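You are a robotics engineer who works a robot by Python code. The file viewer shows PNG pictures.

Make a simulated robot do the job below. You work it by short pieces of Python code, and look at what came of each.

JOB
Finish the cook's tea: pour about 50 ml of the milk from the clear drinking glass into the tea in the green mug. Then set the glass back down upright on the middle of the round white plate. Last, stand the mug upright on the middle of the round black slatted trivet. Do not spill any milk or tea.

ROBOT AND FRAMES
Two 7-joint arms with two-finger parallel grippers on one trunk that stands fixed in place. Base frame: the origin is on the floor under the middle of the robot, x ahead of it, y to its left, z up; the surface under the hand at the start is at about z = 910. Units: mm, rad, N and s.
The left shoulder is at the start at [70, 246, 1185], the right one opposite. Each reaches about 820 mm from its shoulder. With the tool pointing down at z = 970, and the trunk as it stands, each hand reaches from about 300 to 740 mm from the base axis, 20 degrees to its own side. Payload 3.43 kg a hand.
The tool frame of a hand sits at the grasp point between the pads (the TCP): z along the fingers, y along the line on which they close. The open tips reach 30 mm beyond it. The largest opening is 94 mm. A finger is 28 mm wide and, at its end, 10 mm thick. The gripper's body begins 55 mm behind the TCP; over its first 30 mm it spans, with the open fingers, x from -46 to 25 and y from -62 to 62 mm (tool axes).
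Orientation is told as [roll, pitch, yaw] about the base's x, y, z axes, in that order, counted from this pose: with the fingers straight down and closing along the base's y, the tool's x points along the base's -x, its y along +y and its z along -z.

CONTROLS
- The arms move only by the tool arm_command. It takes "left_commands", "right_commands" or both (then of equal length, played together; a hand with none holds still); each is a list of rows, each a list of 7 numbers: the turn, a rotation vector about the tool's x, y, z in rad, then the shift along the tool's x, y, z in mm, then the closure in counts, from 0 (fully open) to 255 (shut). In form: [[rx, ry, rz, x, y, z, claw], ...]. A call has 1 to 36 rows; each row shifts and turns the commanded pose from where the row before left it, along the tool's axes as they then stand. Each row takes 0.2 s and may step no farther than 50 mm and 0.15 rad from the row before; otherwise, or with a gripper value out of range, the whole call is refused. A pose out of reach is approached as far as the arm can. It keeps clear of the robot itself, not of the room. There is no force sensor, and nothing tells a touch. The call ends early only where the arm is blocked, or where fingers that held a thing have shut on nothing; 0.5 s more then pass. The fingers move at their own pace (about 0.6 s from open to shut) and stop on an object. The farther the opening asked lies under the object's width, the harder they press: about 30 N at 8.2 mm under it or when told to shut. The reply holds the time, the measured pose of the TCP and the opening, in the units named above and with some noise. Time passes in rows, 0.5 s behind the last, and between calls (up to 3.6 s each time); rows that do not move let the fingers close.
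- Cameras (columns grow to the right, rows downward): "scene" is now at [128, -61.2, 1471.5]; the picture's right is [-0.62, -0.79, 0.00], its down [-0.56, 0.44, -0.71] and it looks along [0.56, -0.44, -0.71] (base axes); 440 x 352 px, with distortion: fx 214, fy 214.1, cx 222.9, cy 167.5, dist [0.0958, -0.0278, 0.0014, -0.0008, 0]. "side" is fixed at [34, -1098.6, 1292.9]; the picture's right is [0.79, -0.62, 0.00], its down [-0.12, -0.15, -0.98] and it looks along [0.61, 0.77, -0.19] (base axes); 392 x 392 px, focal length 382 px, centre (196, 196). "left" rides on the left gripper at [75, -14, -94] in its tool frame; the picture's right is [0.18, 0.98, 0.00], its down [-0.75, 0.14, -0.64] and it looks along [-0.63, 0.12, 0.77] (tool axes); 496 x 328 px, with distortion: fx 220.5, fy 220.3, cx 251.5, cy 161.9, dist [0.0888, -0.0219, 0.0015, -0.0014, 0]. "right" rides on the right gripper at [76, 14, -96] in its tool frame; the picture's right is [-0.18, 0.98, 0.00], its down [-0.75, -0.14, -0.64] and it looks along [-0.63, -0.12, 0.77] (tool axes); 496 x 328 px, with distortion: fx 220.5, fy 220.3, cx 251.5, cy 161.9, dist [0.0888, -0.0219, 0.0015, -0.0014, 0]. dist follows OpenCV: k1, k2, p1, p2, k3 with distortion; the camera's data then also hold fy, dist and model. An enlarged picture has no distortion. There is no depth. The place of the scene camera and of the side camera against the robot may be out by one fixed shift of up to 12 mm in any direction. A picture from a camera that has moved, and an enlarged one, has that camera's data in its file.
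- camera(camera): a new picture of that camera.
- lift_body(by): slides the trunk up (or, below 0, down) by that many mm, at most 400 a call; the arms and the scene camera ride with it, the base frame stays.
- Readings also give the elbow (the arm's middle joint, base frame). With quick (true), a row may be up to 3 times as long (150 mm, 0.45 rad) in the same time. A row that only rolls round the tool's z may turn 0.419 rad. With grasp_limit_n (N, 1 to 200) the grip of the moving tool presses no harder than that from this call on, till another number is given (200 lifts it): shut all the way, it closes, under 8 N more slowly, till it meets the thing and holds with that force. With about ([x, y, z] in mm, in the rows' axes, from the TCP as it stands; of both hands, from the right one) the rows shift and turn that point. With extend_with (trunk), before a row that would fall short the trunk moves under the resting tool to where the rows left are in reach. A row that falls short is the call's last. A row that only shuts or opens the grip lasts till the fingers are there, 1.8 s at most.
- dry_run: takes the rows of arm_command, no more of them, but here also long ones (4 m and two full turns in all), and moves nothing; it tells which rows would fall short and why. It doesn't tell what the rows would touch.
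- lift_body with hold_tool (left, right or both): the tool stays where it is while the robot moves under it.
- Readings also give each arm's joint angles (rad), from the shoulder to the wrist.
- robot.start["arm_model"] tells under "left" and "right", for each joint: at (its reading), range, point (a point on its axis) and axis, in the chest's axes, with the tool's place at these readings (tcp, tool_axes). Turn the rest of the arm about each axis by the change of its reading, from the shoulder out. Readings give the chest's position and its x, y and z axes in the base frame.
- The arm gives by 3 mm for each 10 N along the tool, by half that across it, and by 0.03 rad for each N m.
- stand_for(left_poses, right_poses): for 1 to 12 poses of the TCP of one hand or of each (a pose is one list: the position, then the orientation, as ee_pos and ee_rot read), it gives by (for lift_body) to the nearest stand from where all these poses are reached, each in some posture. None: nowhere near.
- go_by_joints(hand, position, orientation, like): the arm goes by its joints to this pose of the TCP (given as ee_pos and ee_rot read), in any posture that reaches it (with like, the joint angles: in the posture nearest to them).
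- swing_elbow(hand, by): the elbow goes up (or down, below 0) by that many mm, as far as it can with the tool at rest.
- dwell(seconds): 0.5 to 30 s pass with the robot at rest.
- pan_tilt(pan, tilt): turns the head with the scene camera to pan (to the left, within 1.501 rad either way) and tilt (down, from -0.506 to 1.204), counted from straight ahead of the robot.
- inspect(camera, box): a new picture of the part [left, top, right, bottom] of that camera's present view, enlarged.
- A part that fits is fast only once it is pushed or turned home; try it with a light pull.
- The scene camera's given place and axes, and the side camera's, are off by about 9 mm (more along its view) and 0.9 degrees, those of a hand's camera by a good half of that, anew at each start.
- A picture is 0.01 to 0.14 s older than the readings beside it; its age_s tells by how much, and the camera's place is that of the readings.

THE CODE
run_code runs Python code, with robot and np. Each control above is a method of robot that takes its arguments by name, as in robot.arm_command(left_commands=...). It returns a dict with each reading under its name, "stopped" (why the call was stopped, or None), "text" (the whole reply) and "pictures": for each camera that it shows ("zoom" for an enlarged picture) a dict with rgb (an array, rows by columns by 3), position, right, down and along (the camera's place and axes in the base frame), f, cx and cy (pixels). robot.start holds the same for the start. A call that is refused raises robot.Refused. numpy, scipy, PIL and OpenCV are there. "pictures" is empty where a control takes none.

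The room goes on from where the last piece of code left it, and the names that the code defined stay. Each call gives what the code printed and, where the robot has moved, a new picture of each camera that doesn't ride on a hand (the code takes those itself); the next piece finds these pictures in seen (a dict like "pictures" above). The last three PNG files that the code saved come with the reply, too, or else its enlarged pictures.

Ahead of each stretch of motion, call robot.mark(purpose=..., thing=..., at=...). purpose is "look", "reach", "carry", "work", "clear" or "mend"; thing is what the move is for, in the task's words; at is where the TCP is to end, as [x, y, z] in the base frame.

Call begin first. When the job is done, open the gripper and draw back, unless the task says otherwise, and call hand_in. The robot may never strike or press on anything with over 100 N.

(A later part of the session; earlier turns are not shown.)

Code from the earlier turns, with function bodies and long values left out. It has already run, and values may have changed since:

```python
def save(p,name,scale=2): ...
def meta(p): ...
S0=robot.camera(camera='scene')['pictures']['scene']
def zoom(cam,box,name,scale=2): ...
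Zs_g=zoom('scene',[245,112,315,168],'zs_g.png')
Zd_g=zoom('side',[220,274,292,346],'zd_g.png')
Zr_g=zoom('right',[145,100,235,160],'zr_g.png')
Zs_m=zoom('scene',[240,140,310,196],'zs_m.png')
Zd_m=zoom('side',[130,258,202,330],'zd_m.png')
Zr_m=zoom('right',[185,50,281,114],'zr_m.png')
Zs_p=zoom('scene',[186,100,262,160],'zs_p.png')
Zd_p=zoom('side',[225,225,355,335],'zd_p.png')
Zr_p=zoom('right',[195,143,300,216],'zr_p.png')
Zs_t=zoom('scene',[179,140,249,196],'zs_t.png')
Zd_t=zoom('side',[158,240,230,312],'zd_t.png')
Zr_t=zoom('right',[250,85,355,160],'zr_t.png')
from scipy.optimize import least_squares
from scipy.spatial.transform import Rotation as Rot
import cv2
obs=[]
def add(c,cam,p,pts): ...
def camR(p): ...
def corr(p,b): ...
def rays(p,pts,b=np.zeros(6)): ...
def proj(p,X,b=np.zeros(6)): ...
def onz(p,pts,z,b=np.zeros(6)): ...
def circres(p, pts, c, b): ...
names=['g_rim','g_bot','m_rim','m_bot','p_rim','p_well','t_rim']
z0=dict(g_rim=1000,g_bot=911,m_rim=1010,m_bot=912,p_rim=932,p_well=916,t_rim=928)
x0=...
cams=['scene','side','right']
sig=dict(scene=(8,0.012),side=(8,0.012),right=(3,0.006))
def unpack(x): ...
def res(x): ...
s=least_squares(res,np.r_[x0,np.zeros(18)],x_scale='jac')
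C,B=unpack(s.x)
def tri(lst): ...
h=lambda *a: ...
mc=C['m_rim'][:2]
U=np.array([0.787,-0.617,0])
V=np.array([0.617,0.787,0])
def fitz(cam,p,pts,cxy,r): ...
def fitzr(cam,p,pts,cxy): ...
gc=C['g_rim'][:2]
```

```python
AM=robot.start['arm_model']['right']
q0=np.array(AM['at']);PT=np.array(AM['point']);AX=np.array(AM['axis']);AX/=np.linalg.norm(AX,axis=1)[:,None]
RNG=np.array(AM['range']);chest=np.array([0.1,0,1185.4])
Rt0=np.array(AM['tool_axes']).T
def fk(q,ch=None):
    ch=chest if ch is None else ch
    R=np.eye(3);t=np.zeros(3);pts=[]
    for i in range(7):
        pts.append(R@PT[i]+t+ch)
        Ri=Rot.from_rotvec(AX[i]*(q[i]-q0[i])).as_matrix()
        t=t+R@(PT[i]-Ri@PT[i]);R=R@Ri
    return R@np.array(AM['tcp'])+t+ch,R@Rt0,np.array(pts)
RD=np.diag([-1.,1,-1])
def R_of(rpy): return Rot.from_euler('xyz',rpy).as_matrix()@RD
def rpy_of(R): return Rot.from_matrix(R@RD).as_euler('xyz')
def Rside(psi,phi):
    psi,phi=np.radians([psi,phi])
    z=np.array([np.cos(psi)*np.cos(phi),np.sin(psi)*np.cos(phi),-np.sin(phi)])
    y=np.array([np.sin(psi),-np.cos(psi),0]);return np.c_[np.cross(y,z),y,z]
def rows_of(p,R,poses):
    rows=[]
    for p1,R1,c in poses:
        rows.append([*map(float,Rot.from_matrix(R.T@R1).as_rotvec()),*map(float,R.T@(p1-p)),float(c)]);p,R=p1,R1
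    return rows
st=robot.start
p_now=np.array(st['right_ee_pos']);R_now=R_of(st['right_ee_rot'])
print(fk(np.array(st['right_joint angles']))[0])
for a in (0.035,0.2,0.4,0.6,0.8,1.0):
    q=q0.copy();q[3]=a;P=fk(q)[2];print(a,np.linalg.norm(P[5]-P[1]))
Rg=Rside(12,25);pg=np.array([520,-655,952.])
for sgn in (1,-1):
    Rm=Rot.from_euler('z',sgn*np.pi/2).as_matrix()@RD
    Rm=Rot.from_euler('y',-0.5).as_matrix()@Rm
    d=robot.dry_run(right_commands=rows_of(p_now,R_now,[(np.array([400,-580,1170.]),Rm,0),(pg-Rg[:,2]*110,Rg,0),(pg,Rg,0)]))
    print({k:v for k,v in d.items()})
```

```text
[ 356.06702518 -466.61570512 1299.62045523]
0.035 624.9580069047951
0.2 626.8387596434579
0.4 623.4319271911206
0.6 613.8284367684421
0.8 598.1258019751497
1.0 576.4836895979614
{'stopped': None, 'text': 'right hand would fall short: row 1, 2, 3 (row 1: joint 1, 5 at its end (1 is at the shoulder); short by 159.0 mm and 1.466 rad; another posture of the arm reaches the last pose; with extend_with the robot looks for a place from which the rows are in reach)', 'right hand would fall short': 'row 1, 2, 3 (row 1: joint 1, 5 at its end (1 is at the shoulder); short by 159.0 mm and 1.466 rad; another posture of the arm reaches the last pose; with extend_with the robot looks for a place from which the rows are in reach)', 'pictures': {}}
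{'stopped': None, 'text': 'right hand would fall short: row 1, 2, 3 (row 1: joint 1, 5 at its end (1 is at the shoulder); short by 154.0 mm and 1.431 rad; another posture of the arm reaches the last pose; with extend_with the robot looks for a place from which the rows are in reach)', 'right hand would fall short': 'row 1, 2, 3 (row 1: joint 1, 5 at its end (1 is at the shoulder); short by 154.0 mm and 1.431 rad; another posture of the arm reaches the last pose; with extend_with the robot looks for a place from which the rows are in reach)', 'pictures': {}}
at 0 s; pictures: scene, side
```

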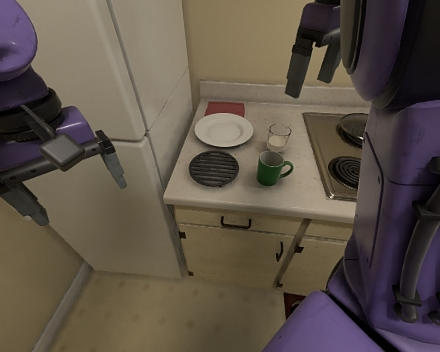

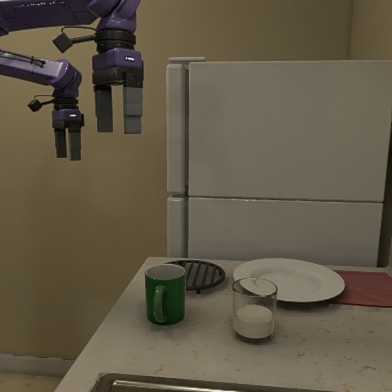

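```python
def rotm(a,t):
    K=np.array([[0,-a[2],a[1]],[a[2],0,-a[0]],[-a[1],a[0],0]]);return np.eye(3)+np.sin(t)*K+(1-np.cos(t))*K@K
TCP0=np.array(AM['tcp'])
def fkJ(q,ch=None):
    ch=chest if ch is None else ch
    R=np.eye(3);t=np.zeros(3);pts=[];ax=[]
    for i in range(7):
        pts.append(R@PT[i]+t+ch);ax.append(R@AX[i])
        Ri=rotm(AX[i],q[i]-q0[i]);t=t+R@(PT[i]-Ri@PT[i]);R=R@Ri
    p=R@TCP0+t+ch;pts=np.array(pts);ax=np.array(ax)
    J=np.r_[np.cross(ax,p-pts).T/200,ax.T]
    return p,R@Rt0,pts,J
def ik(p,R,q,ch=None,it=80,m=0.03):
    q=np.array(q,float)
    for _ in range(it):
        pp,RR,pts,J=fkJ(q,ch);e=np.r_[(p-pp)/200,Rot.from_matrix(R@RR.T).as_rotvec()]
        if np.linalg.norm(e)<5e-4: break
        dq=J.T@np.linalg.solve(J@J.T+2e-3*np.eye(6),e)
        act=((q+dq)<RNG[:,0]+m)|((q+dq)>RNG[:,1]-m)
        at=act&((q<=RNG[:,0]+m+1e-6)|(q>=RNG[:,1]-m-1e-6))
        if at.any():
            J=J.copy();J[:,at]=0;dq=J.T@np.linalg.solve(J@J.T+2e-3*np.eye(6),e)
        n=np.abs(dq).max()
        if n>0.4:dq*=0.4/n
        q=np.clip(q+dq,RNG[:,0]+m,RNG[:,1]-m)
    return q,np.linalg.norm(e),pts
rng=np.random.default_rng(0)
def sols(p,R,n=60,ch=None):
    out=[]
    for _ in range(n):
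        q,e,pts=ik(p,R,rng.uniform(RNG[:,0],RNG[:,1]),ch)
        if e<1e-3 and all(np.abs(q-o[0]).max()>0.3 for o in out): out.append((q,pts[3]))
    return sorted(out,key=lambda o:(o[0][5]>0,-o[1][2]))
np.set_printoptions(suppress=True,linewidth=160,precision=3)
def pourpose(psi,phi,th,lipback=17,liph=40,hg=42,sign=1):
    a=np.radians(psi);f=np.array([np.cos(a),np.sin(a),0]);l=sign*np.array([-f[1],f[0],0])
    Rt=rotm(np.cross([0,0,1],l),np.radians(th))
    lip=np.r_[mc,1005+liph]-l*lipback
    return lip-Rt@(l*39+np.array([0,0,91-hg])),Rt@Rside(psi,phi)
for nm,(p,R) in dict(grasp=(pg,Rg),pour=pourpose(35,25,65),plate=(np.array([734.5,-559,957]),Rside(-10,25))).items():
    print(nm,p)
    for q,el in sols(p,R): print('  ',q.round(2),el.round(0))
```

```text
grasp [ 520. -655.  952.]
   [ 2.12  0.83 -0.58  1.21  2.   -1.29  1.19] [ 239. -471. 1260.]
   [ 1.89  0.62 -0.79  1.21  2.48 -1.59  1.36] [ 289. -431. 1236.]
   [ 2.54  1.29 -0.28  1.21  1.02 -0.8   1.22] [ 135. -527. 1229.]
   [ 2.71  1.42 -0.27  1.21  0.67 -0.72  1.36] [ 111. -534. 1205.]
   [ 1.71  0.49 -0.95  1.21  2.82 -1.77  1.53] [ 314. -404. 1203.]
   [ 0.14  1.61  2.46  1.21  0.36 -0.68  1.51] [  94. -536. 1182.]
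   [ 0.55  1.6   2.07  1.21  0.31 -0.68  1.54] [  91. -536. 1178.]
   [ 0.99  1.6   1.65  1.21  0.28 -0.68  1.56] [  90. -536. 1175.]
   [ 2.38  1.65  0.36  1.21  0.05 -0.68  1.69] [  81. -536. 1157.]
   [ 2.94  2.06  0.39  1.21 -0.85 -0.93  2.23] [  71. -507. 1057.]
   [ 0.11  0.75 -2.49  1.21 -1.31 -1.33  2.44] [ 115. -456.  989.]
   [-1.07  2.35  2.52  1.21 -1.81  1.35 -2.69] [ 250. -463. 1257.]
   [ 2.02  0.73 -0.67  1.21 -1.74  1.43 -2.7 ] [ 264. -453. 1252.]
   [ 2.48  1.23 -0.3   1.21 -2.43  0.86 -2.41] [ 147. -522. 1238.]
   [ 2.71  1.42 -0.27  1.21 -2.83  0.72 -2.16] [ 111. -534. 1206.]
   [ 2.41  1.66  0.35  1.21  2.83  0.68 -1.79] [  81. -535. 1156.]
   [ 2.69  1.8   0.26  1.21  2.43  0.73 -1.59] [  70. -530. 1120.]
   [ 0.09  0.77 -2.51  1.21  1.12  1.3  -1.44] [ 111. -460.  992.]
   [ 0.64  0.39 -1.99  1.21  0.07  1.9  -1.93] [ 233. -380.  985.]
   [ 0.26  0.61 -2.35  1.21  0.78  1.52 -1.56] [ 148. -430.  974.]
pour [ 472.528 -571.948 1059.638]
   [-0.57  2.54  2.27  1.8   2.3  -1.58 -0.15] [ 208. -430. 1364.]
   [ 2.75  0.73 -0.85  1.8   2.08 -1.37 -0.26] [ 165. -455. 1364.]
   [ 0.03  2.18  2.21  1.8   1.65 -0.99 -0.37] [  84. -497. 1333.]
   [ 2.21  0.36 -0.97  1.8   2.83 -2.02  0.2 ] [ 291. -371. 1328.]
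   [ 1.79  0.14 -1.18  1.8  -2.69 -2.5   0.81] [ 349. -313. 1236.]
   [ 2.06  2.09  1.04  1.8  -0.44 -0.52  0.81] [ -30. -510. 1116.]
   [-1.04  1.04 -2.12  1.8  -0.5  -0.53  0.85] [ -30. -509. 1110.]
   [ 1.18  0.01 -1.57  1.8  -1.76 -2.7   1.57] [ 337. -279. 1074.]
   [ 2.39  2.21  0.91  1.8  -0.82 -0.68  1.13] [ -23. -492. 1061.]
   [-0.72  0.91 -2.24  1.8  -0.86 -0.7   1.16] [ -21. -489. 1054.]
   [ 2.84  2.48  0.86  1.8  -1.18 -1.09  1.42] [  25. -442.  974.]
   [ 0.59  0.13 -1.94  1.8  -1.52 -2.15  1.63] [ 236. -310.  955.]
   [ 2.93  0.84 -0.87  1.8  -1.91  1.19  2.16] [ 127. -476. 1354.]
   [-0.18  2.28  2.27  1.8  -1.93  1.16  2.17] [ 119. -480. 1352.]
   [ 0.31  2.08  2.1   1.8  -2.16  0.81  2.36] [  48. -511. 1304.]
   [ 0.8   1.99  1.81  1.8  -2.46  0.6   2.61] [   9. -522. 1255.]
   [ 1.54  0.06 -1.33  1.8  -1.38  2.7   2.05] [ 357. -291. 1169.]
   [ 1.78  2.02  1.19  1.8   2.83  0.46 -2.87] [ -27. -519. 1154.]
   [ 1.17  0.01 -1.57  1.8  -0.92  2.7   2.41] [ 337. -279. 1074.]
   [ 2.47  2.25  0.89  1.8   1.86  0.74 -2.33] [ -18. -485. 1045.]
   [ 2.78  2.44  0.85  1.8   1.46  1.01 -2.3 ] [  15. -451.  986.]
   [ 0.47  0.18 -2.01  1.8   0.32  2.01 -2.86] [ 208. -323.  941.]
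   [ 0.23  0.3  -2.13  1.8   0.67  1.73 -2.62] [ 148. -356.  928.]
plate [ 734.5 -559.   957. ]
   [ 1.83  0.54 -0.05  0.89  2.21 -0.4   0.87] [ 316. -397. 1220.]
   [ 1.68  0.87  0.73  0.89  2.27 -0.08 -0.07] [ 273. -455. 1186.]
   [ 1.64  0.16 -0.85  0.89  2.7  -0.73  1.5 ] [ 353. -314. 1184.]
   [ 1.64  0.9   0.84  0.89  2.58 -0.06 -0.47] [ 269. -459. 1179.]
   [ 1.57  0.93  0.99  0.89 -2.8  -0.05 -1.48] [ 263. -463. 1169.]
   [ 1.39  0.97  1.36  0.89 -2.02 -0.13 -2.44] [ 253. -469. 1146.]
   [ 1.    0.93  2.13  0.89 -1.98 -0.35 -2.85] [ 240. -464. 1094.]
   [ 0.86  0.86  2.45  0.89 -2.04 -0.44 -2.97] [ 240. -453. 1071.]
   [ 1.01  0.09 -2.1   0.89 -2.81 -0.91  2.36] [ 320. -299. 1047.]
   [ 0.84  0.26 -2.53  0.89 -2.56 -0.85  2.64] [ 291. -336. 1019.]
   [ 1.82  0.47 -0.19  0.89 -1.09  0.46 -2.39] [ 325. -382. 1220.]
   [ 1.8   0.73  0.33  0.89 -1.19  0.23 -2.71] [ 293. -432. 1209.]
   [ 1.67  0.88  0.76  0.89 -0.87  0.08  2.97] [ 272. -456. 1184.]
   [ 1.6   0.92  0.94  0.89 -0.02  0.05  2.01] [ 265. -462. 1173.]
   [1.51 0.95 1.12 0.89 0.78 0.07 1.08] [ 259. -466. 1161.]
   [ 1.4   0.04 -1.34  0.89 -0.57  0.86 -1.73] [ 353. -286. 1129.]
   [1.1  0.96 1.91 0.89 1.04 0.28 0.24] [ 243. -468. 1110.]
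   [ 0.89  0.88  2.37  0.89  0.91  0.42 -0.01] [ 239. -456. 1077.]
   [ 1.09  0.06 -1.93  0.89 -0.25  0.91 -1.37] [ 330. -290. 1063.]
   [ 0.87  0.21 -2.42  0.89  0.06  0.87 -1.03] [ 299. -325. 1024.]
at 0 s; pictures: none, as the robot has not moved
```

```python
from scipy.spatial import cKDTree
def boxpts(x,y,z,s=3):
    g=[np.linspace(a,b,max(2,int((b-a)/s)+1)) for a,b in (x,y,z)]
    P=np.array(np.meshgrid(*g,indexing='ij')).reshape(3,-1).T
    m=np.zeros(len(P),bool)
    for i,(a,b) in enumerate((x,y,z)): m|=np.isclose(P[:,i],a)|np.isclose(P[:,i],b)
    return P[m]
def cyl(r0,r1,z0,z1,n=90,s=3):
    t=np.linspace(0,2*np.pi,n,endpoint=False);k=np.linspace(0,1,max(2,int(abs(z1-z0)/s)+1))
    return np.concatenate([np.c_[(r0+(r1-r0)*u)*np.cos(t),(r0+(r1-r0)*u)*np.sin(t),np.full(n,z0+(z1-z0)*u)] for u in k])
def handpts(w):
    return dict(fing=np.r_[boxpts((-14,14),(w/2,w/2+15),(-55,30)),boxpts((-14,14),(-w/2-15,-w/2),(-55,30))],
      body=np.r_[boxpts((-46,25),(-62,62),(-85,-55)),boxpts((-50,45),(-62,62),(-135,-85))],wrist=cyl(55,55,-240,-135),cam=boxpts((55,105),(-12,40),(-125,-78)))
ha=np.radians(-132);he=np.array([np.cos(ha),np.sin(ha),0])
hc=np.array([(42,988),(49,990),(61,987),(72,970),(70,949),(58,932),(43,925)],float)
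hc=np.array([np.interp(np.linspace(0,6,60),range(7),hc[:,i]) for i in (0,1)]).T
handleP=np.r_[mc,0]+hc[:,:1]*he+hc[:,1:]*np.array([0,0,1])
Tm=cKDTree(np.r_[cyl(40,40,910,1005.5,180,1.5),cyl(35.5,35.5,940,1005.5,180,1.5)]+np.r_[mc,0]);Th=cKDTree(handleP)
def clear(P): return round(Tm.query(P)[0].min()),round(Th.query(P)[0].min()-8)
HP=handpts(75)
for psi in (15,30,45):
  for phi in (20,25):
    for th in (45,55,66):
        p,R=pourpose(psi,phi,th,liph=42)
        G=(cyl(36.5,39.3,-42,49)@Rside(psi,phi))@R.T+p
        print(psi,phi,th,p.round(0),{k:clear(v@R.T+p) for k,v in HP.items()},'glass',clear(G))
Rg=Rside(15,25)
for back,up in ((110,30),(120,80)):
    pp=pg-Rg[:,2]*back+[0,0,up]
    q,e,pts=ik(pp,Rg,[2.4,0.7,-0.7,1.6,2.2,-1.4,1.2]);print(pp,q,e,pts[3])
    for u in np.linspace(0,1,9):
        p,R,pts,_=fkJ(q0+(q-q0)*u);d=pp-p_now;d/=np.linalg.norm(d)
        print('  ',p.round(0),R[:,2].round(2),pts[3].round(0),pts[5].round(0),round(np.linalg.norm(np.cross(p-p_now,d))))
```

```text
15 20 45 [ 448. -585. 1040.] {'fing': (1, 11), 'body': (15, 4), 'wrist': (91, 82), 'cam': (83, 90)} glass (14, 37)
15 20 55 [ 448. -585. 1051.] {'fing': (7, 18), 'body': (16, 10), 'wrist': (90, 82), 'cam': (82, 91)} glass (22, 44)
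15 20 66 [ 448. -583. 1063.] {'fing': (15, 27), 'body': (18, 18), 'wrist': (88, 82), 'cam': (79, 90)} glass (29, 50)
15 25 45 [ 448. -585. 1040.] {'fing': (1, 12), 'body': (15, 5), 'wrist': (89, 85), 'cam': (85, 93)} glass (14, 37)
15 25 55 [ 448. -585. 1051.] {'fing': (7, 19), 'body': (16, 11), 'wrist': (87, 84), 'cam': (83, 93)} glass (22, 44)
15 25 66 [ 448. -583. 1063.] {'fing': (15, 27), 'body': (17, 18), 'wrist': (85, 83), 'cam': (80, 92)} glass (29, 50)
30 20 45 [ 467. -577. 1040.] {'fing': (0, 20), 'body': (15, 10), 'wrist': (91, 75), 'cam': (83, 89)} glass (14, 47)
30 20 55 [ 468. -577. 1051.] {'fing': (7, 26), 'body': (16, 17), 'wrist': (90, 75), 'cam': (82, 89)} glass (22, 52)
30 20 66 [ 467. -575. 1063.] {'fing': (15, 31), 'body': (18, 22), 'wrist': (88, 74), 'cam': (79, 87)} glass (29, 56)
30 25 45 [ 467. -577. 1040.] {'fing': (1, 20), 'body': (15, 10), 'wrist': (89, 77), 'cam': (85, 92)} glass (14, 47)
30 25 55 [ 468. -577. 1051.] {'fing': (7, 26), 'body': (16, 17), 'wrist': (87, 76), 'cam': (83, 91)} glass (22, 52)
30 25 66 [ 467. -575. 1063.] {'fing': (15, 31), 'body': (17, 22), 'wrist': (85, 74), 'cam': (80, 89)} glass (29, 56)
45 20 45 [ 484. -564. 1040.] {'fing': (1, 29), 'body': (15, 20), 'wrist': (91, 73), 'cam': (83, 90)} glass (14, 54)
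45 20 55 [ 484. -564. 1051.] {'fing': (7, 34), 'body': (16, 24), 'wrist': (90, 72), 'cam': (82, 88)} glass (22, 58)
45 20 66 [ 483. -563. 1063.] {'fing': (15, 37), 'body': (18, 27), 'wrist': (88, 71), 'cam': (79, 86)} glass (29, 60)
45 25 45 [ 484. -564. 1040.] {'fing': (1, 29), 'body': (15, 20), 'wrist': (89, 74), 'cam': (85, 93)} glass (14, 54)
45 25 55 [ 484. -564. 1051.] {'fing': (7, 34), 'body': (16, 24), 'wrist': (87, 72), 'cam': (83, 91)} glass (22, 58)
45 25 66 [ 483. -563. 1063.] {'fing': (15, 37), 'body': (17, 27), 'wrist': (85, 70), 'cam': (80, 88)} glass (29, 60)
[ 423.703 -680.803 1028.488] [ 2.455  0.792 -0.989  1.378  1.984 -1.584  1.309] 7.398638231667553e-05 [ 200.208 -469.678 1318.841]
   [ 356. -466. 1300.] [ 0. -0. -1.] [ 152. -201. 1461.] [ 356. -466. 1490.] 1
   [ 350. -573. 1275.] [-0.08 -0.33 -0.94] [ 169. -238. 1459.] [ 366. -510. 1453.] 71
   [ 359. -667. 1261.] [-0.06 -0.61 -0.79] [ 184. -276. 1452.] [ 370. -552. 1412.] 136
   [ 384. -740. 1249.] [ 0.08 -0.78 -0.61] [ 196. -313. 1439.] [ 369. -591. 1366.] 184
   [ 419. -785. 1229.] [ 0.31 -0.83 -0.47] [ 205. -349. 1422.] [ 361. -627. 1317.] 206
   [ 454. -797. 1193.] [ 0.57 -0.73 -0.38] [ 211. -383. 1400.] [ 346. -659. 1266.] 198
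   [ 474. -780. 1143.] [ 0.79 -0.49 -0.37] [ 212. -415. 1376.] [ 324. -686. 1213.] 158
   [ 466. -737. 1085.] [ 0.91 -0.15 -0.4 ] [ 209. -444. 1348.] [ 294. -709. 1160.] 90
   [ 424. -681. 1028.] [ 0.88  0.23 -0.42] [ 200. -470. 1319.] [ 257. -725. 1109.] 0
[ 414.949 -683.148 1082.714] [ 2.586  0.713 -1.092  1.412  1.941 -1.62   1.406] 9.964213676831219e-05 [ 188.066 -455.321 1349.844]
   [ 356. -466. 1300.] [ 0. -0. -1.] [ 152. -201. 1461.] [ 356. -466. 1490.] 0
   [ 344. -575. 1283.] [-0.07 -0.35 -0.94] [ 164. -235. 1461.] [ 358. -510. 1461.] 71
   [ 346. -671. 1280.] [-0.05 -0.63 -0.77] [ 175. -270. 1456.] [ 356. -551. 1427.] 137
   [ 366. -745. 1280.] [ 0.08 -0.81 -0.57] [ 183. -305. 1447.] [ 350. -590. 1389.] 185
   [ 399. -789. 1271.] [ 0.31 -0.86 -0.41] [ 190. -338. 1434.] [ 340. -626. 1348.] 208
   [ 434. -802. 1244.] [ 0.58 -0.75 -0.31] [ 194. -371. 1417.] [ 325. -658. 1304.] 200
   [ 457. -784. 1199.] [ 0.8  -0.51 -0.31] [ 195. -401. 1398.] [ 305. -686. 1258.] 160
   [ 454. -741. 1142.] [ 0.92 -0.16 -0.36] [ 193. -430. 1375.] [ 279. -710. 1211.] 91
   [ 415. -683. 1083.] [ 0.88  0.23 -0.42] [ 188. -455. 1350.] [ 249. -728. 1163.] 0
at 0 s; pictures: none, as the robot has not moved
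```

```python
def fwdpose(psi,phi,th,lipback=17,liph=25,hg=42):
    a=np.radians(psi);l=np.array([np.cos(a),np.sin(a),0])
    Rt=rotm(np.cross([0,0,1],l),np.radians(th))
    lip=np.r_[mc,1005+liph]-l*lipback
    return lip-Rt@(l*39+np.array([0,0,91-hg])),Rt@Rside(psi,phi)
for psi in (0,10,20):
    for th in (45,55,66):
        phi=25
        p,R=fwdpose(psi,phi,th,liph=27)
        G=(cyl(36.5,39.3,-42,49)@Rside(psi,phi))@R.T+p
        print(psi,phi,th,p.round(0),{k:clear(v@R.T+p) for k,v in HP.items()},'glass',clear(G))
from scipy.spatial.transform import Slerp
def simpath(q,keys,n=12,show=True):
    p0,R0_,_,_=fkJ(q);worst=9
    for nm,p1,R1 in keys:
        rv=Rot.from_matrix(R0_.T@R1).as_rotvec();em=0
        for u in np.linspace(0,1,n+1)[1:]:
            q,e,pts=ik(p0+(p1-p0)*u,R0_@Rot.from_rotvec(rv*u).as_matrix(),q);em=max(em,e)
            worst=min(worst,np.minimum(q-RNG[:,0],RNG[:,1]-q).min())
        if show: print('  %-8s'%nm,q.round(2),pts[3].round(0),round(em,3),round(worst,2))
        p0,R0_=p1,R1
    return q
A=np.array
keys=[('grasp',pg,Rg),('lift',pg+[-20,5,110],Rg),('near',A([370,-550,1060.]),Rside(10,35)),('t40',*fwdpose(10,25,40,22,35)),('t66',*fwdpose(10,25,66,17,20)),
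 ('t40',*fwdpose(10,25,40,22,35)),('up',A([430,-530,1090.]),Rside(10,27)),('overpl',A([725,-559,1030.]),Rside(3,25)),('plate',A([734.5,-559,957.]),Rside(3,25)),('back',A([650,-563,1010.]),Rside(3,25)),
 ('high',A([540,-545,1090.]),Rside(25,55)),('overmug',A([428,-508,1070.]),Rside(48,90)),('mug',A([428,-508,980.]),Rside(48,90)),('triv',A([575,-388,997.]),Rside(48,90))]
pp=pg-Rg[:,2]*110+[0,0,30]
for seed in ([2.4,0.7,-0.7,1.6,2.2,-1.4,1.2],[2.0,0.5,-1.1,1.4,2.6,-1.9,1.4],[2.8,1.1,-0.9,1.4,1.4,-1.2,1.2],[1.0,1.8,1.5,1.4,0.8,-1.0,1.3],[1.6,1.8,1.2,1.4,0.2,-0.9,1.6],[0.3,1.9,2.0,1.4,1.2,-1.1,1.2]):
    q,e,pts=ik(pp,Rg,seed);d=pp-p_now;d/=np.linalg.norm(d)
    dev=max(np.linalg.norm(np.cross(fkJ(q0+(q-q0)*u)[0]-p_now,d)) for u in np.linspace(0,1,21))
    print(q.round(2),pts[3].round(0),'dev',round(dev));simpath(q,keys)
```

```text
124)} glass (9, 22)
10 25 66 [ 351. -522. 1048.] {'fing': (36, 27), 'body': (97, 105), 'wrist': (176, 184), 'cam': (118, 128)} glass (16, 29)
20 25 45 [ 353. -535. 1025.] {'fing': (27, 9), 'body': (87, 91), 'wrist': (169, 173), 'cam': (112, 120)} glass (4, 8)
20 25 55 [ 353. -535. 1036.] {'fing': (31, 17), 'body': (92, 98), 'wrist': (173, 179), 'cam': (117, 124)} glass (9, 16)
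20 25 66 [ 355. -535. 1048.] {'fing': (36, 25), 'body': (97, 105), 'wrist': (176, 185), 'cam': (118, 129)} glass (16, 25)
[ 2.46  0.79 -0.99  1.38  1.98 -1.58  1.31] [ 200. -470. 1319.] dev 206
  grasp    [ 2.07  0.83 -0.58  1.15  2.02 -1.37  1.24] [ 244. -470. 1251.] 0.0 0.54
  lift     [ 2.43  0.66 -0.87  1.37  1.97 -1.43  1.36] [ 225. -442. 1335.] 0.0 0.54
  near     [ 2.66  0.28 -1.14  2.11  2.   -1.43  1.1 ] [ 207. -353. 1419.] 0.0 0.31
  t40      [ 2.41 -0.04 -1.14  2.15  1.74 -1.27  1.37] [ 273. -262. 1393.] 0.0 0.31
  t66      [ 2.21 -0.22 -1.18  1.96  1.4  -1.37  1.86] [ 308. -210. 1349.] 0.0 0.18
  t40      [ 2.42 -0.03 -1.13  2.15  1.73 -1.27  1.37] [ 272. -263. 1394.] 0.0 0.18
  up       [ 2.7   0.26 -1.01  2.08  2.11 -1.38  1.11] [ 202. -344. 1426.] 0.0 0.18
  overpl   [ 1.92  0.37 -0.56  0.93  2.17 -0.86  1.49] [ 327. -364. 1253.] 0.0 0.18
  plate    [ 1.67  0.42 -0.48  0.7   2.23 -0.82  1.46] [ 331. -376. 1186.] 0.0 0.18
  back     [ 2.11  0.39 -0.57  1.32  2.31 -0.98  1.2 ] [ 307. -371. 1298.] 0.0 0.18
  high     [ 2.35  0.19 -0.91  1.43  1.63 -1.39  1.73] [ 282. -323. 1370.] 0.0 0.18
  overmug  [ 2.27 -0.2  -1.07  1.74  1.31 -1.43  1.48] [ 300. -215. 1361.] 0.0 0.18
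  mug      [ 2.12 -0.15 -0.98  1.76  1.39 -1.23  1.34] [ 325. -228. 1324.] 0.0 0.18
  triv     [ 2.04 -0.29 -0.86  1.35  1.36 -1.4   1.93] [ 332. -185. 1298.] 0.0 0.11
[ 2.08  0.62 -1.11  1.38  2.56 -1.97  1.53] [ 268. -437. 1280.] dev 205
  grasp    [ 1.78  0.58 -0.87  1.15  2.64 -1.73  1.47] [ 300. -423. 1214.] 0.0 0.22
  lift     [ 2.08  0.46 -1.08  1.37  2.55 -1.83  1.59] [ 293. -398. 1294.] 0.0 0.22
  near     [ 2.23  0.12 -1.26  2.11  2.51 -1.96  1.4 ] [ 301. -308. 1351.] 0.0 0.22
  t40      [ 1.97 -0.18 -1.38  2.15  2.24 -1.8   1.57] [ 340. -222. 1292.] 0.0 0.22
  t66      [ 1.81 -0.31 -1.5   1.96  1.9  -1.79  1.89] [ 347. -186. 1252.] 0.0 0.09
  t40      [ 1.97 -0.18 -1.38  2.15  2.24 -1.8   1.57] [ 340. -222. 1292.] 0.0 0.09
  up       [ 2.28  0.04 -1.16  2.08  2.61 -1.9   1.45] [ 296. -284. 1365.] 0.0 0.09
  overpl   [ 1.71  0.17 -1.03  0.93  2.67 -1.1   1.75] [ 351. -319. 1210.] 0.0 0.09
  plate    [ 1.52  0.26 -0.99  0.7   2.73 -0.99  1.68] [ 343. -343. 1155.] 0.0 0.09
  back     [ 1.82  0.1  -0.98  1.32  2.79 -1.32  1.57] [ 351. -300. 1241.] 0.0 0.07
  high     [ 2.04  0.02 -1.25  1.43  2.21 -1.79  1.85] [ 332. -280. 1308.] 0.0 0.07
  overmug  [ 1.84 -0.32 -1.5   1.74  1.91 -1.88  1.5 ] [ 344. -183. 1260.] 0.0 0.07
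  mug      [ 1.68 -0.32 -1.42  1.76  2.02 -1.72  1.4 ] [ 353. -184. 1213.] 0.0 0.07
  triv     [ 1.93 -0.37 -1.05  1.35  1.6  -1.53  1.92] [ 337. -166. 1269.] 0.0 0.03
[ 2.88  0.98 -0.96  1.38  1.44 -1.24  1.26] [ 123. -500. 1318.] dev 230
  grasp    [ 2.35  1.15 -0.31  1.15  1.31 -1.    1.21] [ 168. -514. 1242.] 0.0 0.12
  lift     [ 2.8   0.92 -0.73  1.37  1.34 -1.06  1.33] [ 144. -489. 1328.] 0.0 0.12
  near     [ 2.94  0.41 -1.11  2.11  1.69 -1.11  1.02] [ 135. -386. 1433.] 0.0 0.03
  t40      [ 2.65  0.09 -1.04  2.15  1.44 -1.    1.37] [ 219. -297. 1430.] 0.0 0.03
  t66      [ 2.39 -0.13 -1.04  1.96  1.16 -1.21  1.92] [ 280. -233. 1387.] 0.0 0.03
  t40      [ 2.65  0.09 -1.03  2.15  1.43 -0.99  1.37] [ 218. -298. 1431.] 0.0 0.03
  up       [ 2.94  0.41 -0.97  2.08  1.85 -1.09  0.99] [ 139. -383. 1433.] 0.0 0.03
  overpl   [ 1.99  0.51 -0.3   0.93  1.87 -0.7   1.4 ] [ 309. -394. 1262.] 0.0 0.03
  plate    [ 1.72  0.53 -0.2   0.7   1.94 -0.7   1.37] [ 319. -397. 1193.] 0.0 0.03
  back     [ 2.23  0.6  -0.35  1.32  2.03 -0.76  1.03] [ 271. -418. 1306.] 0.0 0.03
  high     [ 2.49  0.3  -0.76  1.43  1.34 -1.22  1.75] [ 251. -353. 1387.] 0.0 0.03
  overmug  [ 2.45 -0.08 -0.9   1.74  1.01 -1.27  1.57] [ 270. -245. 1397.] 0.0 0.03
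  mug      [ 2.3  -0.01 -0.81  1.76  1.06 -1.05  1.42] [ 300. -265. 1363.] 0.0 0.03
  triv     [ 2.15 -0.18 -0.66  1.35  1.09 -1.28  1.98] [ 324. -213. 1324.] 0.0 0.03
[ 0.87  1.92  1.75  1.38  0.38 -0.91  1.64] [  18. -528. 1236.] dev 386
  grasp    [ 0.86  1.57  1.79  1.15  0.27 -0.77  1.59] [  96. -536. 1172.] 0.0 0.67
  lift     [ 0.88  1.79  1.96  1.37  0.01 -0.78  1.93] [  48. -535. 1218.] 0.0 0.6
  near     [ 0.86  2.37  1.82  2.11 -0.03 -0.47  1.91] [ -67. -469. 1313.] 0.0 0.2
  t40      [ 0.29  2.54  2.2   2.15 -0.24 -0.58  2.44] [  24. -431. 1406.] 0.0 0.03
  t66      [ 0.02  2.54  2.52  1.96 -0.34 -1.1   2.97] [  91. -425. 1414.] 0.006 0.03
  t40      [ 0.44  2.45  2.17  2.15 -0.5  -0.66  2.68] [  -3. -450. 1380.] 0.0 0.03
  up       [ 1.07  2.2   1.82  2.08 -0.43 -0.37  2.26] [ -55. -497. 1262.] 0.0 0.03
  overpl   [ 1.    0.99  2.36  0.92 -1.38 -0.62  2.8 ] [ 230. -477. 1108.] 0.0 0.03
  plate    [ 0.94  0.83  2.45  0.7  -1.25 -0.56  2.47] [ 252. -447. 1081.] 0.0 0.03
  back     [ 0.71  1.31  2.37  1.31 -1.33 -0.42  2.9 ] [ 148. -520. 1127.] 0.0 0.03
  high     [ 2.24  1.51  1.03  1.43 -0.84 -1.39  2.97] [ 114. -533. 1201.] 0.0 0.03
  overmug  [ 2.94  1.22  0.13  1.63 -0.63 -1.85  2.97] [ 120. -517. 1281.] 0.1 0.03
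  mug      [ 2.94  1.4   0.04  1.72 -0.92 -1.69  2.97] [ 109. -531. 1228.] 0.096 0.03
  triv     [ 2.21  0.77  0.54  1.35 -0.57 -1.41  2.94] [ 261. -436. 1296.] 0.0 0.03
[ 1.5   1.92  1.39  1.38 -0.07 -0.93  1.91] [  -3. -528. 1185.] dev 314
  grasp    [ 1.54  1.57  1.11  1.15  0.27 -0.77  1.59] [  96. -536. 1172.] 0.0 0.67
  lift     [ 1.59  1.77  1.43  1.37 -0.3  -0.83  2.13] [  40. -536. 1181.] 0.0 0.67
  near     [ 1.32  2.31  1.63  2.11 -0.69 -0.63  2.51] [ -99. -479. 1230.] 0.0 0.25
  t40      [ 0.72  2.32  2.07  2.15 -0.79 -0.85  2.97] [ -37. -476. 1329.] 0.0 0.03
  t66      [ 0.02  2.54  2.52  1.96 -0.34 -1.1   2.97] [  91. -425. 1414.] 0.006 0.03
  t40      [ 0.44  2.45  2.17  2.15 -0.5  -0.66  2.68] [  -3. -450. 1380.] 0.0 0.03
  up       [ 1.07  2.2   1.82  2.08 -0.43 -0.37  2.26] [ -55. -497. 1262.] 0.0 0.03
  overpl   [ 1.    0.99  2.36  0.92 -1.38 -0.62  2.8 ] [ 230. -477. 1108.] 0.0 0.03
  plate    [ 0.94  0.83  2.45  0.7  -1.25 -0.56  2.47] [ 252. -447. 1081.] 0.0 0.03
  back     [ 0.71  1.31  2.37  1.31 -1.33 -0.42  2.9 ] [ 148. -520. 1127.] 0.0 0.03
  high     [ 2.24  1.51  1.03  1.43 -0.84 -1.39  2.97] [ 114. -533. 1201.] 0.0 0.03
  overmug  [ 2.94  1.22  0.13  1.63 -0.63 -1.85  2.97] [ 120. -517. 1281.] 0.1 0.03
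  mug      [ 2.94  1.4   0.04  1.72 -0.92 -1.69  2.97] [ 109. -531. 1228.] 0.096 0.03
  triv     [ 2.21  0.77  0.54  1.35 -0.57 -1.41  2.94] [ 261. -436. 1296.] 0.0 0.03
[ 0.17  2.03  2.08  1.38  0.97 -1.03  1.36] [  67. -517. 1291.] dev 473
  grasp    [ 0.11  1.57  2.54  1.15  0.28 -0.77  1.59] [  96. -536. 1172.] 0.0 0.03
  lift     [ 0.19  1.94  2.37  1.37  0.57 -0.8   1.6 ] [  75. -524. 1272.] 0.0 0.03
  near     [ 0.5   2.45  1.94  2.11  0.7  -0.53  1.35] [ -20. -451. 1371.] 0.0 0.03
  t40      [ 0.29  2.54  2.2   2.15 -0.24 -0.58  2.44] [  24. -431. 1406.] 0.0 0.03
  t66      [ 0.02  2.54  2.52  1.96 -0.34 -1.1   2.97] [  91. -425. 1414.] 0.006 0.03
  t40      [ 0.44  2.45  2.17  2.15 -0.5  -0.66  2.68] [  -3. -450. 1380.] 0.0 0.03
  up       [ 1.07  2.2   1.82  2.08 -0.43 -0.37  2.26] [ -55. -497. 1262.] 0.0 0.03
  overpl   [ 1.    0.99  2.36  0.92 -1.38 -0.62  2.8 ] [ 230. -477. 1108.] 0.0 0.03
  plate    [ 0.94  0.83  2.45  0.7  -1.25 -0.56  2.47] [ 252. -447. 1081.] 0.0 0.03
  back     [ 0.71  1.31  2.37  1.31 -1.33 -0.42  2.9 ] [ 148. -520. 1127.] 0.0 0.03
  high     [ 2.24  1.51  1.03  1.43 -0.84 -1.39  2.97] [ 114. -533. 1201.] 0.0 0.03
  overmug  [ 2.94  1.22  0.13  1.63 -0.63 -1.85  2.97] [ 120. -517. 1281.] 0.1 0.03
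  mug      [ 2.94  1.4   0.04  1.72 -0.92 -1.69  2.97] [ 109. -531. 1228.] 0.096 0.03
  triv     [ 2.21  0.77  0.54  1.35 -0.57 -1.41  2.94] [ 261. -436. 1296.] 0.0 0.03
at 0 s; pictures: none, as the robot has not moved
```

```python
for pp_,ps,ph in [((440,-677,1045),15,25),((440,-677,1045),12,30),((445,-675,1045),8,32),((450,-680,1050),12,35),((440,-670,1040),10,28),((450,-675,1050),10,30)]:
    pp_=A(pp_,float)
    q,e,pts=ik(pp_,Rside(ps,ph),[2.35,0.7,-0.9,1.4,2.1,-1.6,1.3]);d=pp_-p_now;d/=np.linalg.norm(d)
    dev=max(np.linalg.norm(np.cross(fkJ(q0+(q-q0)*u)[0]-p_now,d)) for u in np.linspace(0,1,21))
    print(pp_,ps,ph,q.round(2),pts[3].round(0),round(dev))
HO=handpts(94)
for ps in (10,12,15):
    R=Rside(ps,25)
    for b in (0,30,60,90):
        p=pg-R[:,2]*b;print(ps,b,{k:clear(v@R.T+p) for k,v in HO.items()},min((v@R.T+p)[:,2].min() for v in HO.values()).round())
```

```text
[ 440. -677. 1045.] 15 25 [ 2.4   0.72 -1.    1.38  2.07 -1.63  1.37] [ 218. -456. 1323.] 202
[ 440. -677. 1045.] 12 30 [ 2.38  0.64 -1.03  1.42  2.06 -1.56  1.38] [ 231. -440. 1332.] 199
[ 445. -675. 1045.] 8 32 [ 2.37  0.58 -1.04  1.48  2.08 -1.48  1.38] [ 240. -426. 1338.] 192
[ 450. -680. 1050.] 12 35 [ 2.34  0.59 -1.04  1.38  2.02 -1.53  1.46] [ 243. -429. 1331.] 203
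[ 440. -670. 1040.] 10 28 [ 2.39  0.63 -1.02  1.49  2.11 -1.53  1.32] [ 230. -438. 1335.] 193
[ 450. -675. 1050.] 10 30 [ 2.38  0.61 -1.03  1.44  2.08 -1.52  1.39] [ 235. -432. 1336.] 194
10 0 {'fing': (59, 77), 'body': (59, 46), 'wrist': (80, 61), 'cam': (114, 124)} 927.0
10 30 {'fing': (59, 59), 'body': (59, 46), 'wrist': (96, 73), 'cam': (117, 124)} 939.0
10 60 {'fing': (59, 50), 'body': (64, 46), 'wrist': (117, 94), 'cam': (126, 126)} 952.0
10 90 {'fing': (59, 50), 'body': (78, 53), 'wrist': (141, 118), 'cam': (139, 133)} 965.0
12 0 {'fing': (61, 77), 'body': (61, 51), 'wrist': (84, 65), 'cam': (115, 126)} 927.0
12 30 {'fing': (61, 60), 'body': (61, 51), 'wrist': (101, 78), 'cam': (119, 126)} 939.0
12 60 {'fing': (61, 54), 'body': (68, 51), 'wrist': (122, 99), 'cam': (129, 129)} 952.0
12 90 {'fing': (61, 54), 'body': (83, 58), 'wrist': (146, 123), 'cam': (143, 137)} 965.0
15 0 {'fing': (64, 77), 'body': (64, 57), 'wrist': (91, 72), 'cam': (117, 130)} 927.0
15 30 {'fing': (64, 63), 'body': (65, 57), 'wrist': (109, 86), 'cam': (123, 130)} 939.0
15 60 {'fing': (64, 59), 'body': (74, 57), 'wrist': (130, 107), 'cam': (134, 133)} 952.0
15 90 {'fing': (64, 59), 'body': (90, 66), 'wrist': (154, 131), 'cam': (149, 142)} 965.0
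at 0 s; pictures: none, as the robot has not moved
```

```python
pp=A([432,-663,1020.]);Rp=Rside(5,26)
q,e,pts=ik(pp,Rp,[2.4,0.66,-0.95,1.5,2.05,-1.45,1.25]);d=pp-p_now;d/=np.linalg.norm(d)
dev=max(np.linalg.norm(np.cross(fkJ(q0+(q-q0)*u)[0]-p_now,d)) for u in np.linspace(0,1,21));print(q,dev,rpy_of(Rp))
assert dev<197
robot.mark(purpose='reach',thing='clear drinking glass',at=[520,-655,952])
r=robot.go_by_joints(hand='right',position=pp.tolist(),orientation=rpy_of(Rp).tolist(),like=q.tolist())
print(r['text'])
R1=robot.camera(camera='right')['pictures']['right'];save(R1,'r1.png');print(meta(R1))
```

```text
[ 2.456  0.663 -0.989  1.594  2.128 -1.421  1.176] 182.38465841312217 [ 0.     1.117 -3.054]
clock: 4.1
left_ee_pos: [422.1, -29.3, 1216.6]
left_ee_rot: [0.001, -0.003, 0.0]
left_width: 93.8
left_joint angles: [2.855, -0.131, 0.7, 1.494, 0.389, -1.606, 1.204]
left_elbow: [171.9, 190.0, 1452.3]
right_ee_pos: [431.1, -662.8, 1019.5]
right_ee_rot: [0.001, 1.114, -3.053]
right_width: 93.8
right_joint angles: [2.529, 0.698, -0.976, 1.597, 2.037, -1.344, 1.141]
right_elbow: [200.7, -450.6, 1345.1]
trunk travel left (down, up): [-765.0, 75.0]
chest position: [0.1, -0.2, 1185.4]
chest axes: [[1.0, 0.0, -0.0001], [0.0, 1.0, 0.0003], [0.0001, -0.0003, 1.0]]
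head pan, tilt: [-0.665, 0.784]
{'position': array([ 380.6, -683.9, 1130.6]), 'right': array([ 0.004, -0.986, -0.165]), 'down': array([-0.917,  0.062, -0.395]), 'along': array([ 0.399,  0.153, -0.904]), 'f': 220.5, 'cx': 251.5, 'cy': 161.9, 'fy': 220.3, 'dist': array([ 0.089, -0.022,  0.002, -0.001,  0.   ]), 'model': 'radial', 'age_s': 0.088}
at 4 s; pictures: scene, side, r1.png
```

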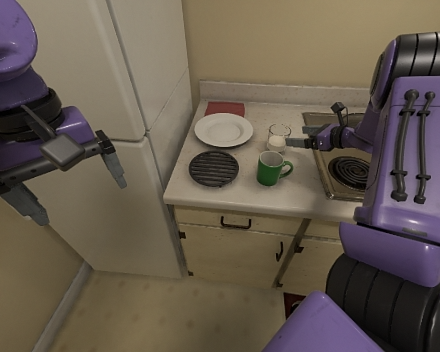

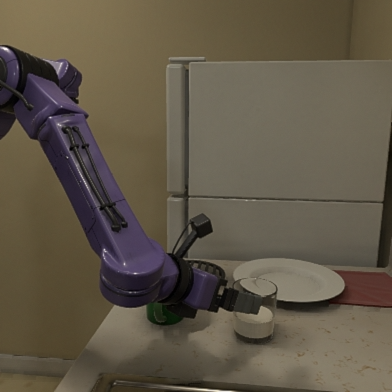

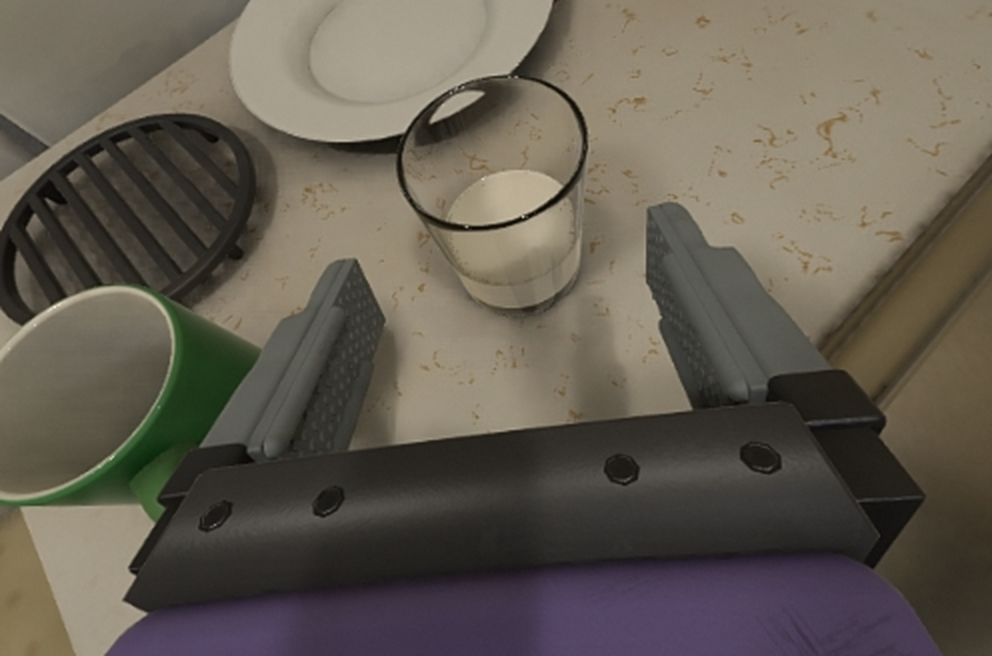

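```python
r_pre=r
Z1_g=zoom('right',[160,32,335,165],'z1_g.png',3)
Z1_m=zoom('right',[0,135,140,265],'z1_m.png')
Z1_t=zoom('right',[0,45,140,170],'z1_t.png')
```

```text
z1_g.png {'position': array([ 380.6, -683.9, 1130.6]), 'right': array([ 0.004, -0.986, -0.165]), 'down': array([-0.917,  0.062, -0.395]), 'along': array([ 0.399,  0.153, -0.904]), 'f': 550.1, 'cx': 257.1, 'cy': 316.6, 'age_s': 0.088} (324, 496, 3)
z1_m.png {'position': array([ 380.6, -683.9, 1130.6]), 'right': array([ 0.004, -0.986, -0.165]), 'down': array([-0.917,  0.062, -0.395]), 'along': array([ 0.399,  0.153, -0.904]), 'f': 568.7, 'cx': 634.3, 'cy': 68.0, 'age_s': 0.088} (324, 496, 3)
z1_t.png {'position': array([ 380.6, -683.9, 1130.6]), 'right': array([ 0.004, -0.986, -0.165]), 'down': array([-0.917,  0.062, -0.395]), 'along': array([ 0.399,  0.153, -0.904]), 'f': 592.4, 'cx': 660.8, 'cy': 303.1, 'age_s': 0.088} (324, 496, 3)
at 4 s; pictures: z1_g.png, z1_m.png, z1_t.png
```

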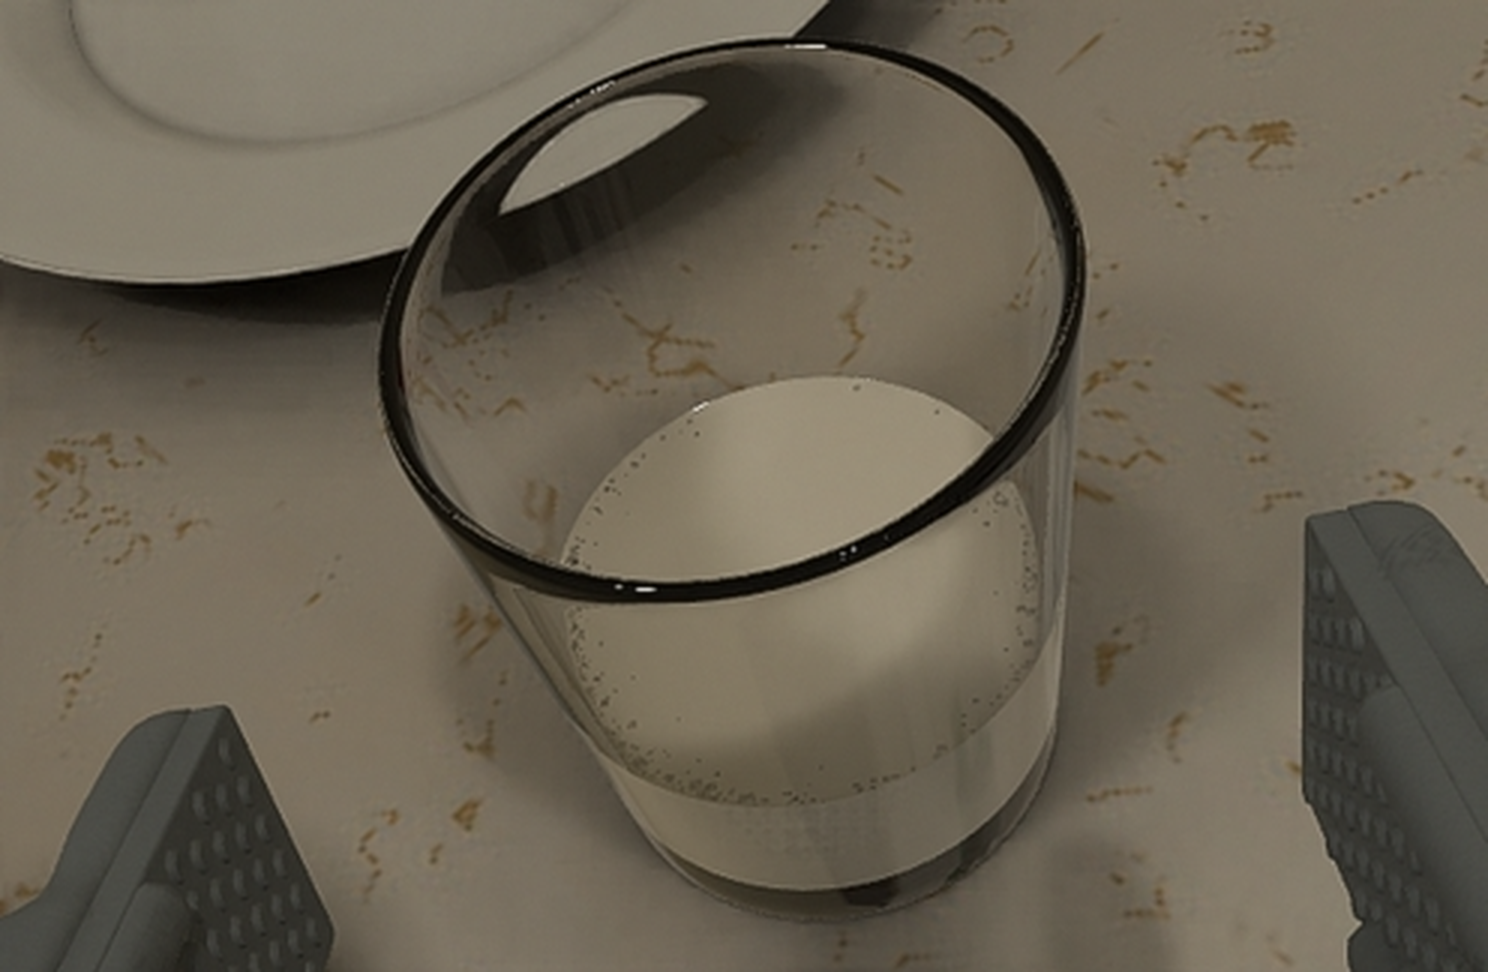

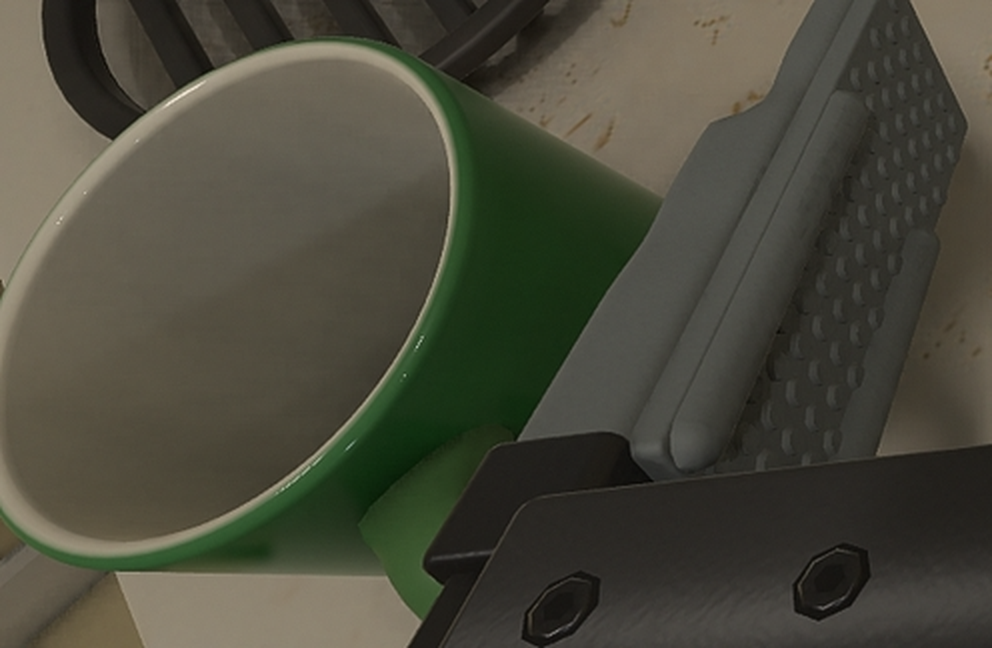

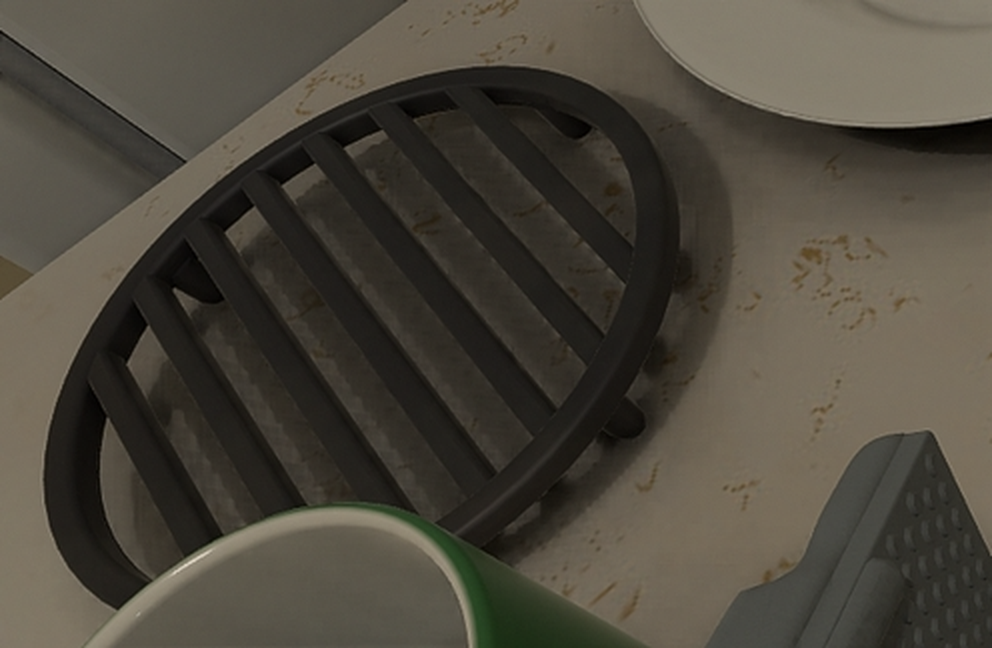

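```python
def add3(c,cam,p,pts,s=3): obs.append((c,cam,p,np.array(pts,float)/s))
obs=[o for o in obs if o[1]!='r1']
add3('g_rim','r1',Z1_g,[(378,370),(411,247),(480,162),(600,80),(700,47),(795,37),(900,51),(990,95),(1060,173),(1086,260)])
add3('g_in','r1',Z1_g,[(402,370),(425,458),(500,540),(580,574),(660,583),(760,572),(860,540),(950,484),(1030,400),(1062,300),(1050,210),(1000,125),(900,66),(800,50),(700,60),(600,97),(500,165),(430,260)])
add3('g_bot','r1',Z1_g,[(680,880),(750,915),(830,923),(920,905),(1000,845),(1045,770)])
add3('m_rim','r1',Z1_m,[(60,205),(180,87),(250,52),(320,41),(390,55),(440,110),(457,200),(440,300),(390,385),(310,470),(220,530),(120,557),(50,545)],2)
add3('t_rim','r1',Z1_t,[(44,470),(75,355),(150,245),(260,155),(380,92),(500,66),(600,88),(660,150)],2)
add3('p_rim','r1',Z1_t,[(640,15),(700,80),(800,118),(900,128),(980,122)],2)
add3('p_rim','r1',Z1_g,[(10,263),(150,283),(300,274),(400,251),(810,20)])
add3('p_well','r1',Z1_g,[(72,20),(110,95),(190,138),(280,147),(400,128),(520,80),(610,15)])
tips=[((226,706),1,-1),((335,940),-1,-1),((1306,517),1,1),((1304,795),-1,1)]
p1=A(r_pre['right_ee_pos']);Rr1=R_of(r_pre['right_ee_rot'])
names=['g_rim','g_bot','m_rim','m_bot','p_rim','p_well','t_rim','g_in']
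cams=['scene','side','hand','d0','d1']
sig=dict(scene=(9,0.012),side=(9,0.012),hand=(3.5,0.007),d0=(0.7,0.002),d1=(0.7,0.002))
def unpack(x):
    C={n:x[4*i:4*i+4] for i,n in enumerate(names)}; k=4*len(names)
    B={n:x[k+6*i:k+6*i+6] for i,n in enumerate(cams)}
    B['right']=B['hand']+B['d0'];B['r1']=B['hand']+B['d1']
    return C,B
def res(x,wt=1):
    C,B=unpack(x); r=[]
    for c,cam,p,pts in obs: r+=list(circres(p,pts,C[c],B[cam])/0.4)
    for n in cams: r+=list(B[n][:3]/sig[n][0])+list(B[n][3:]/sig[n][1])
    for a,b in (('g_rim','g_bot'),('g_rim','g_in'),('m_rim','m_bot'),('p_rim','p_well')): r+=list((C[a][:2]-C[b][:2])/0.3)
    r+=[(C['g_bot'][2]-911)/3]
    for pt,sx,sy in tips:
        X=p1+Rr1@A([sx*x[-1],sy*46.9,30]);r+=list((proj(Z1_g,X,B['hand'])[0]-A(pt)/3)/3*wt)
    return np.array(r)
C['g_in']=C['g_rim']-[0,0,0,2.5]
xi=np.r_[np.concatenate([C[n] for n in names]),B['scene'],B['side'],np.zeros(18),12]
for wt in (0.01,1):
    s=least_squares(res,xi,x_scale='jac',args=(wt,),loss='soft_l1')
    C,B=unpack(s.x)
    for n in names: print(n,C[n].round(1))
    for n in cams: print(n,B[n][:3].round(1),B[n][3:]*1000)
    print(np.sqrt(np.mean(s.fun**2)),s.x[-1],s.fun[-8:]*3/wt)
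```

```text
g_rim [ 518.8 -654.1 1000.5   39.4]
g_bot [ 518.4 -654.2  910.6   35.2]
m_rim [ 426.7 -507.4 1004.8   38. ]
m_bot [ 426.6 -506.9  912.7   37.5]
p_rim [ 733.3 -558.7  931.6  126. ]
p_well [ 733.3 -558.5  914.4   73.2]
t_rim [ 574.2 -387.3  925.3   89.2]
g_in [ 518.8 -654.3  999.9   37.4]
scene [ 2.8  5.8 10.1] [ 7.74  13.639 -8.605]
side [ 0.3  3.6 16.4] [ 2.353  2.115 -5.654]
hand [-1.1 -1.6 -3.9] [ 1.408 -4.163  2.839]
d0 [-0.  -0.   0.1] [ 3.113 -0.075 -0.512]
d1 [-0.  -0.  -0.2] [-2.535 -0.218  0.76 ]
0.9918366083039402 13.883309044791089 [-1.879 -1.663 -1.364 -1.12  -5.74  -0.374 -5.866 -1.694]
g_rim [ 518.9 -653.5 1000.3   39.2]
g_bot [ 518.5 -653.6  910.6   35.1]
m_rim [ 427.  -507.4 1004.6   37.8]
m_bot [ 426.9 -506.9  912.8   37.4]
p_rim [ 732.8 -558.3  931.6  125.6]
p_well [ 732.8 -558.1  914.4   72.9]
t_rim [ 574.1 -387.6  925.2   88.9]
g_in [ 518.9 -653.7  999.6   37.3]
scene [ 3.7  5.6 12.4] [ 7.599 12.827 -9.152]
side [ 0.8  4.2 19.2] [ 2.271  1.549 -5.887]
hand [-1.9 -1.9 -2.5] [ 1.946 -4.152  2.251]
d0 [0.3 0.  0.3] [ 2.578  0.905 -0.385]
d1 [ 0.2  0.1 -0.6] [-2.915 -0.334  0.673]
0.9945362596396286 13.80929112154637 [-0.636 -0.673 -0.175  0.082 -0.772  0.28  -1.499 -0.697]
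at 4 s; pictures: none, as the robot has not moved
```

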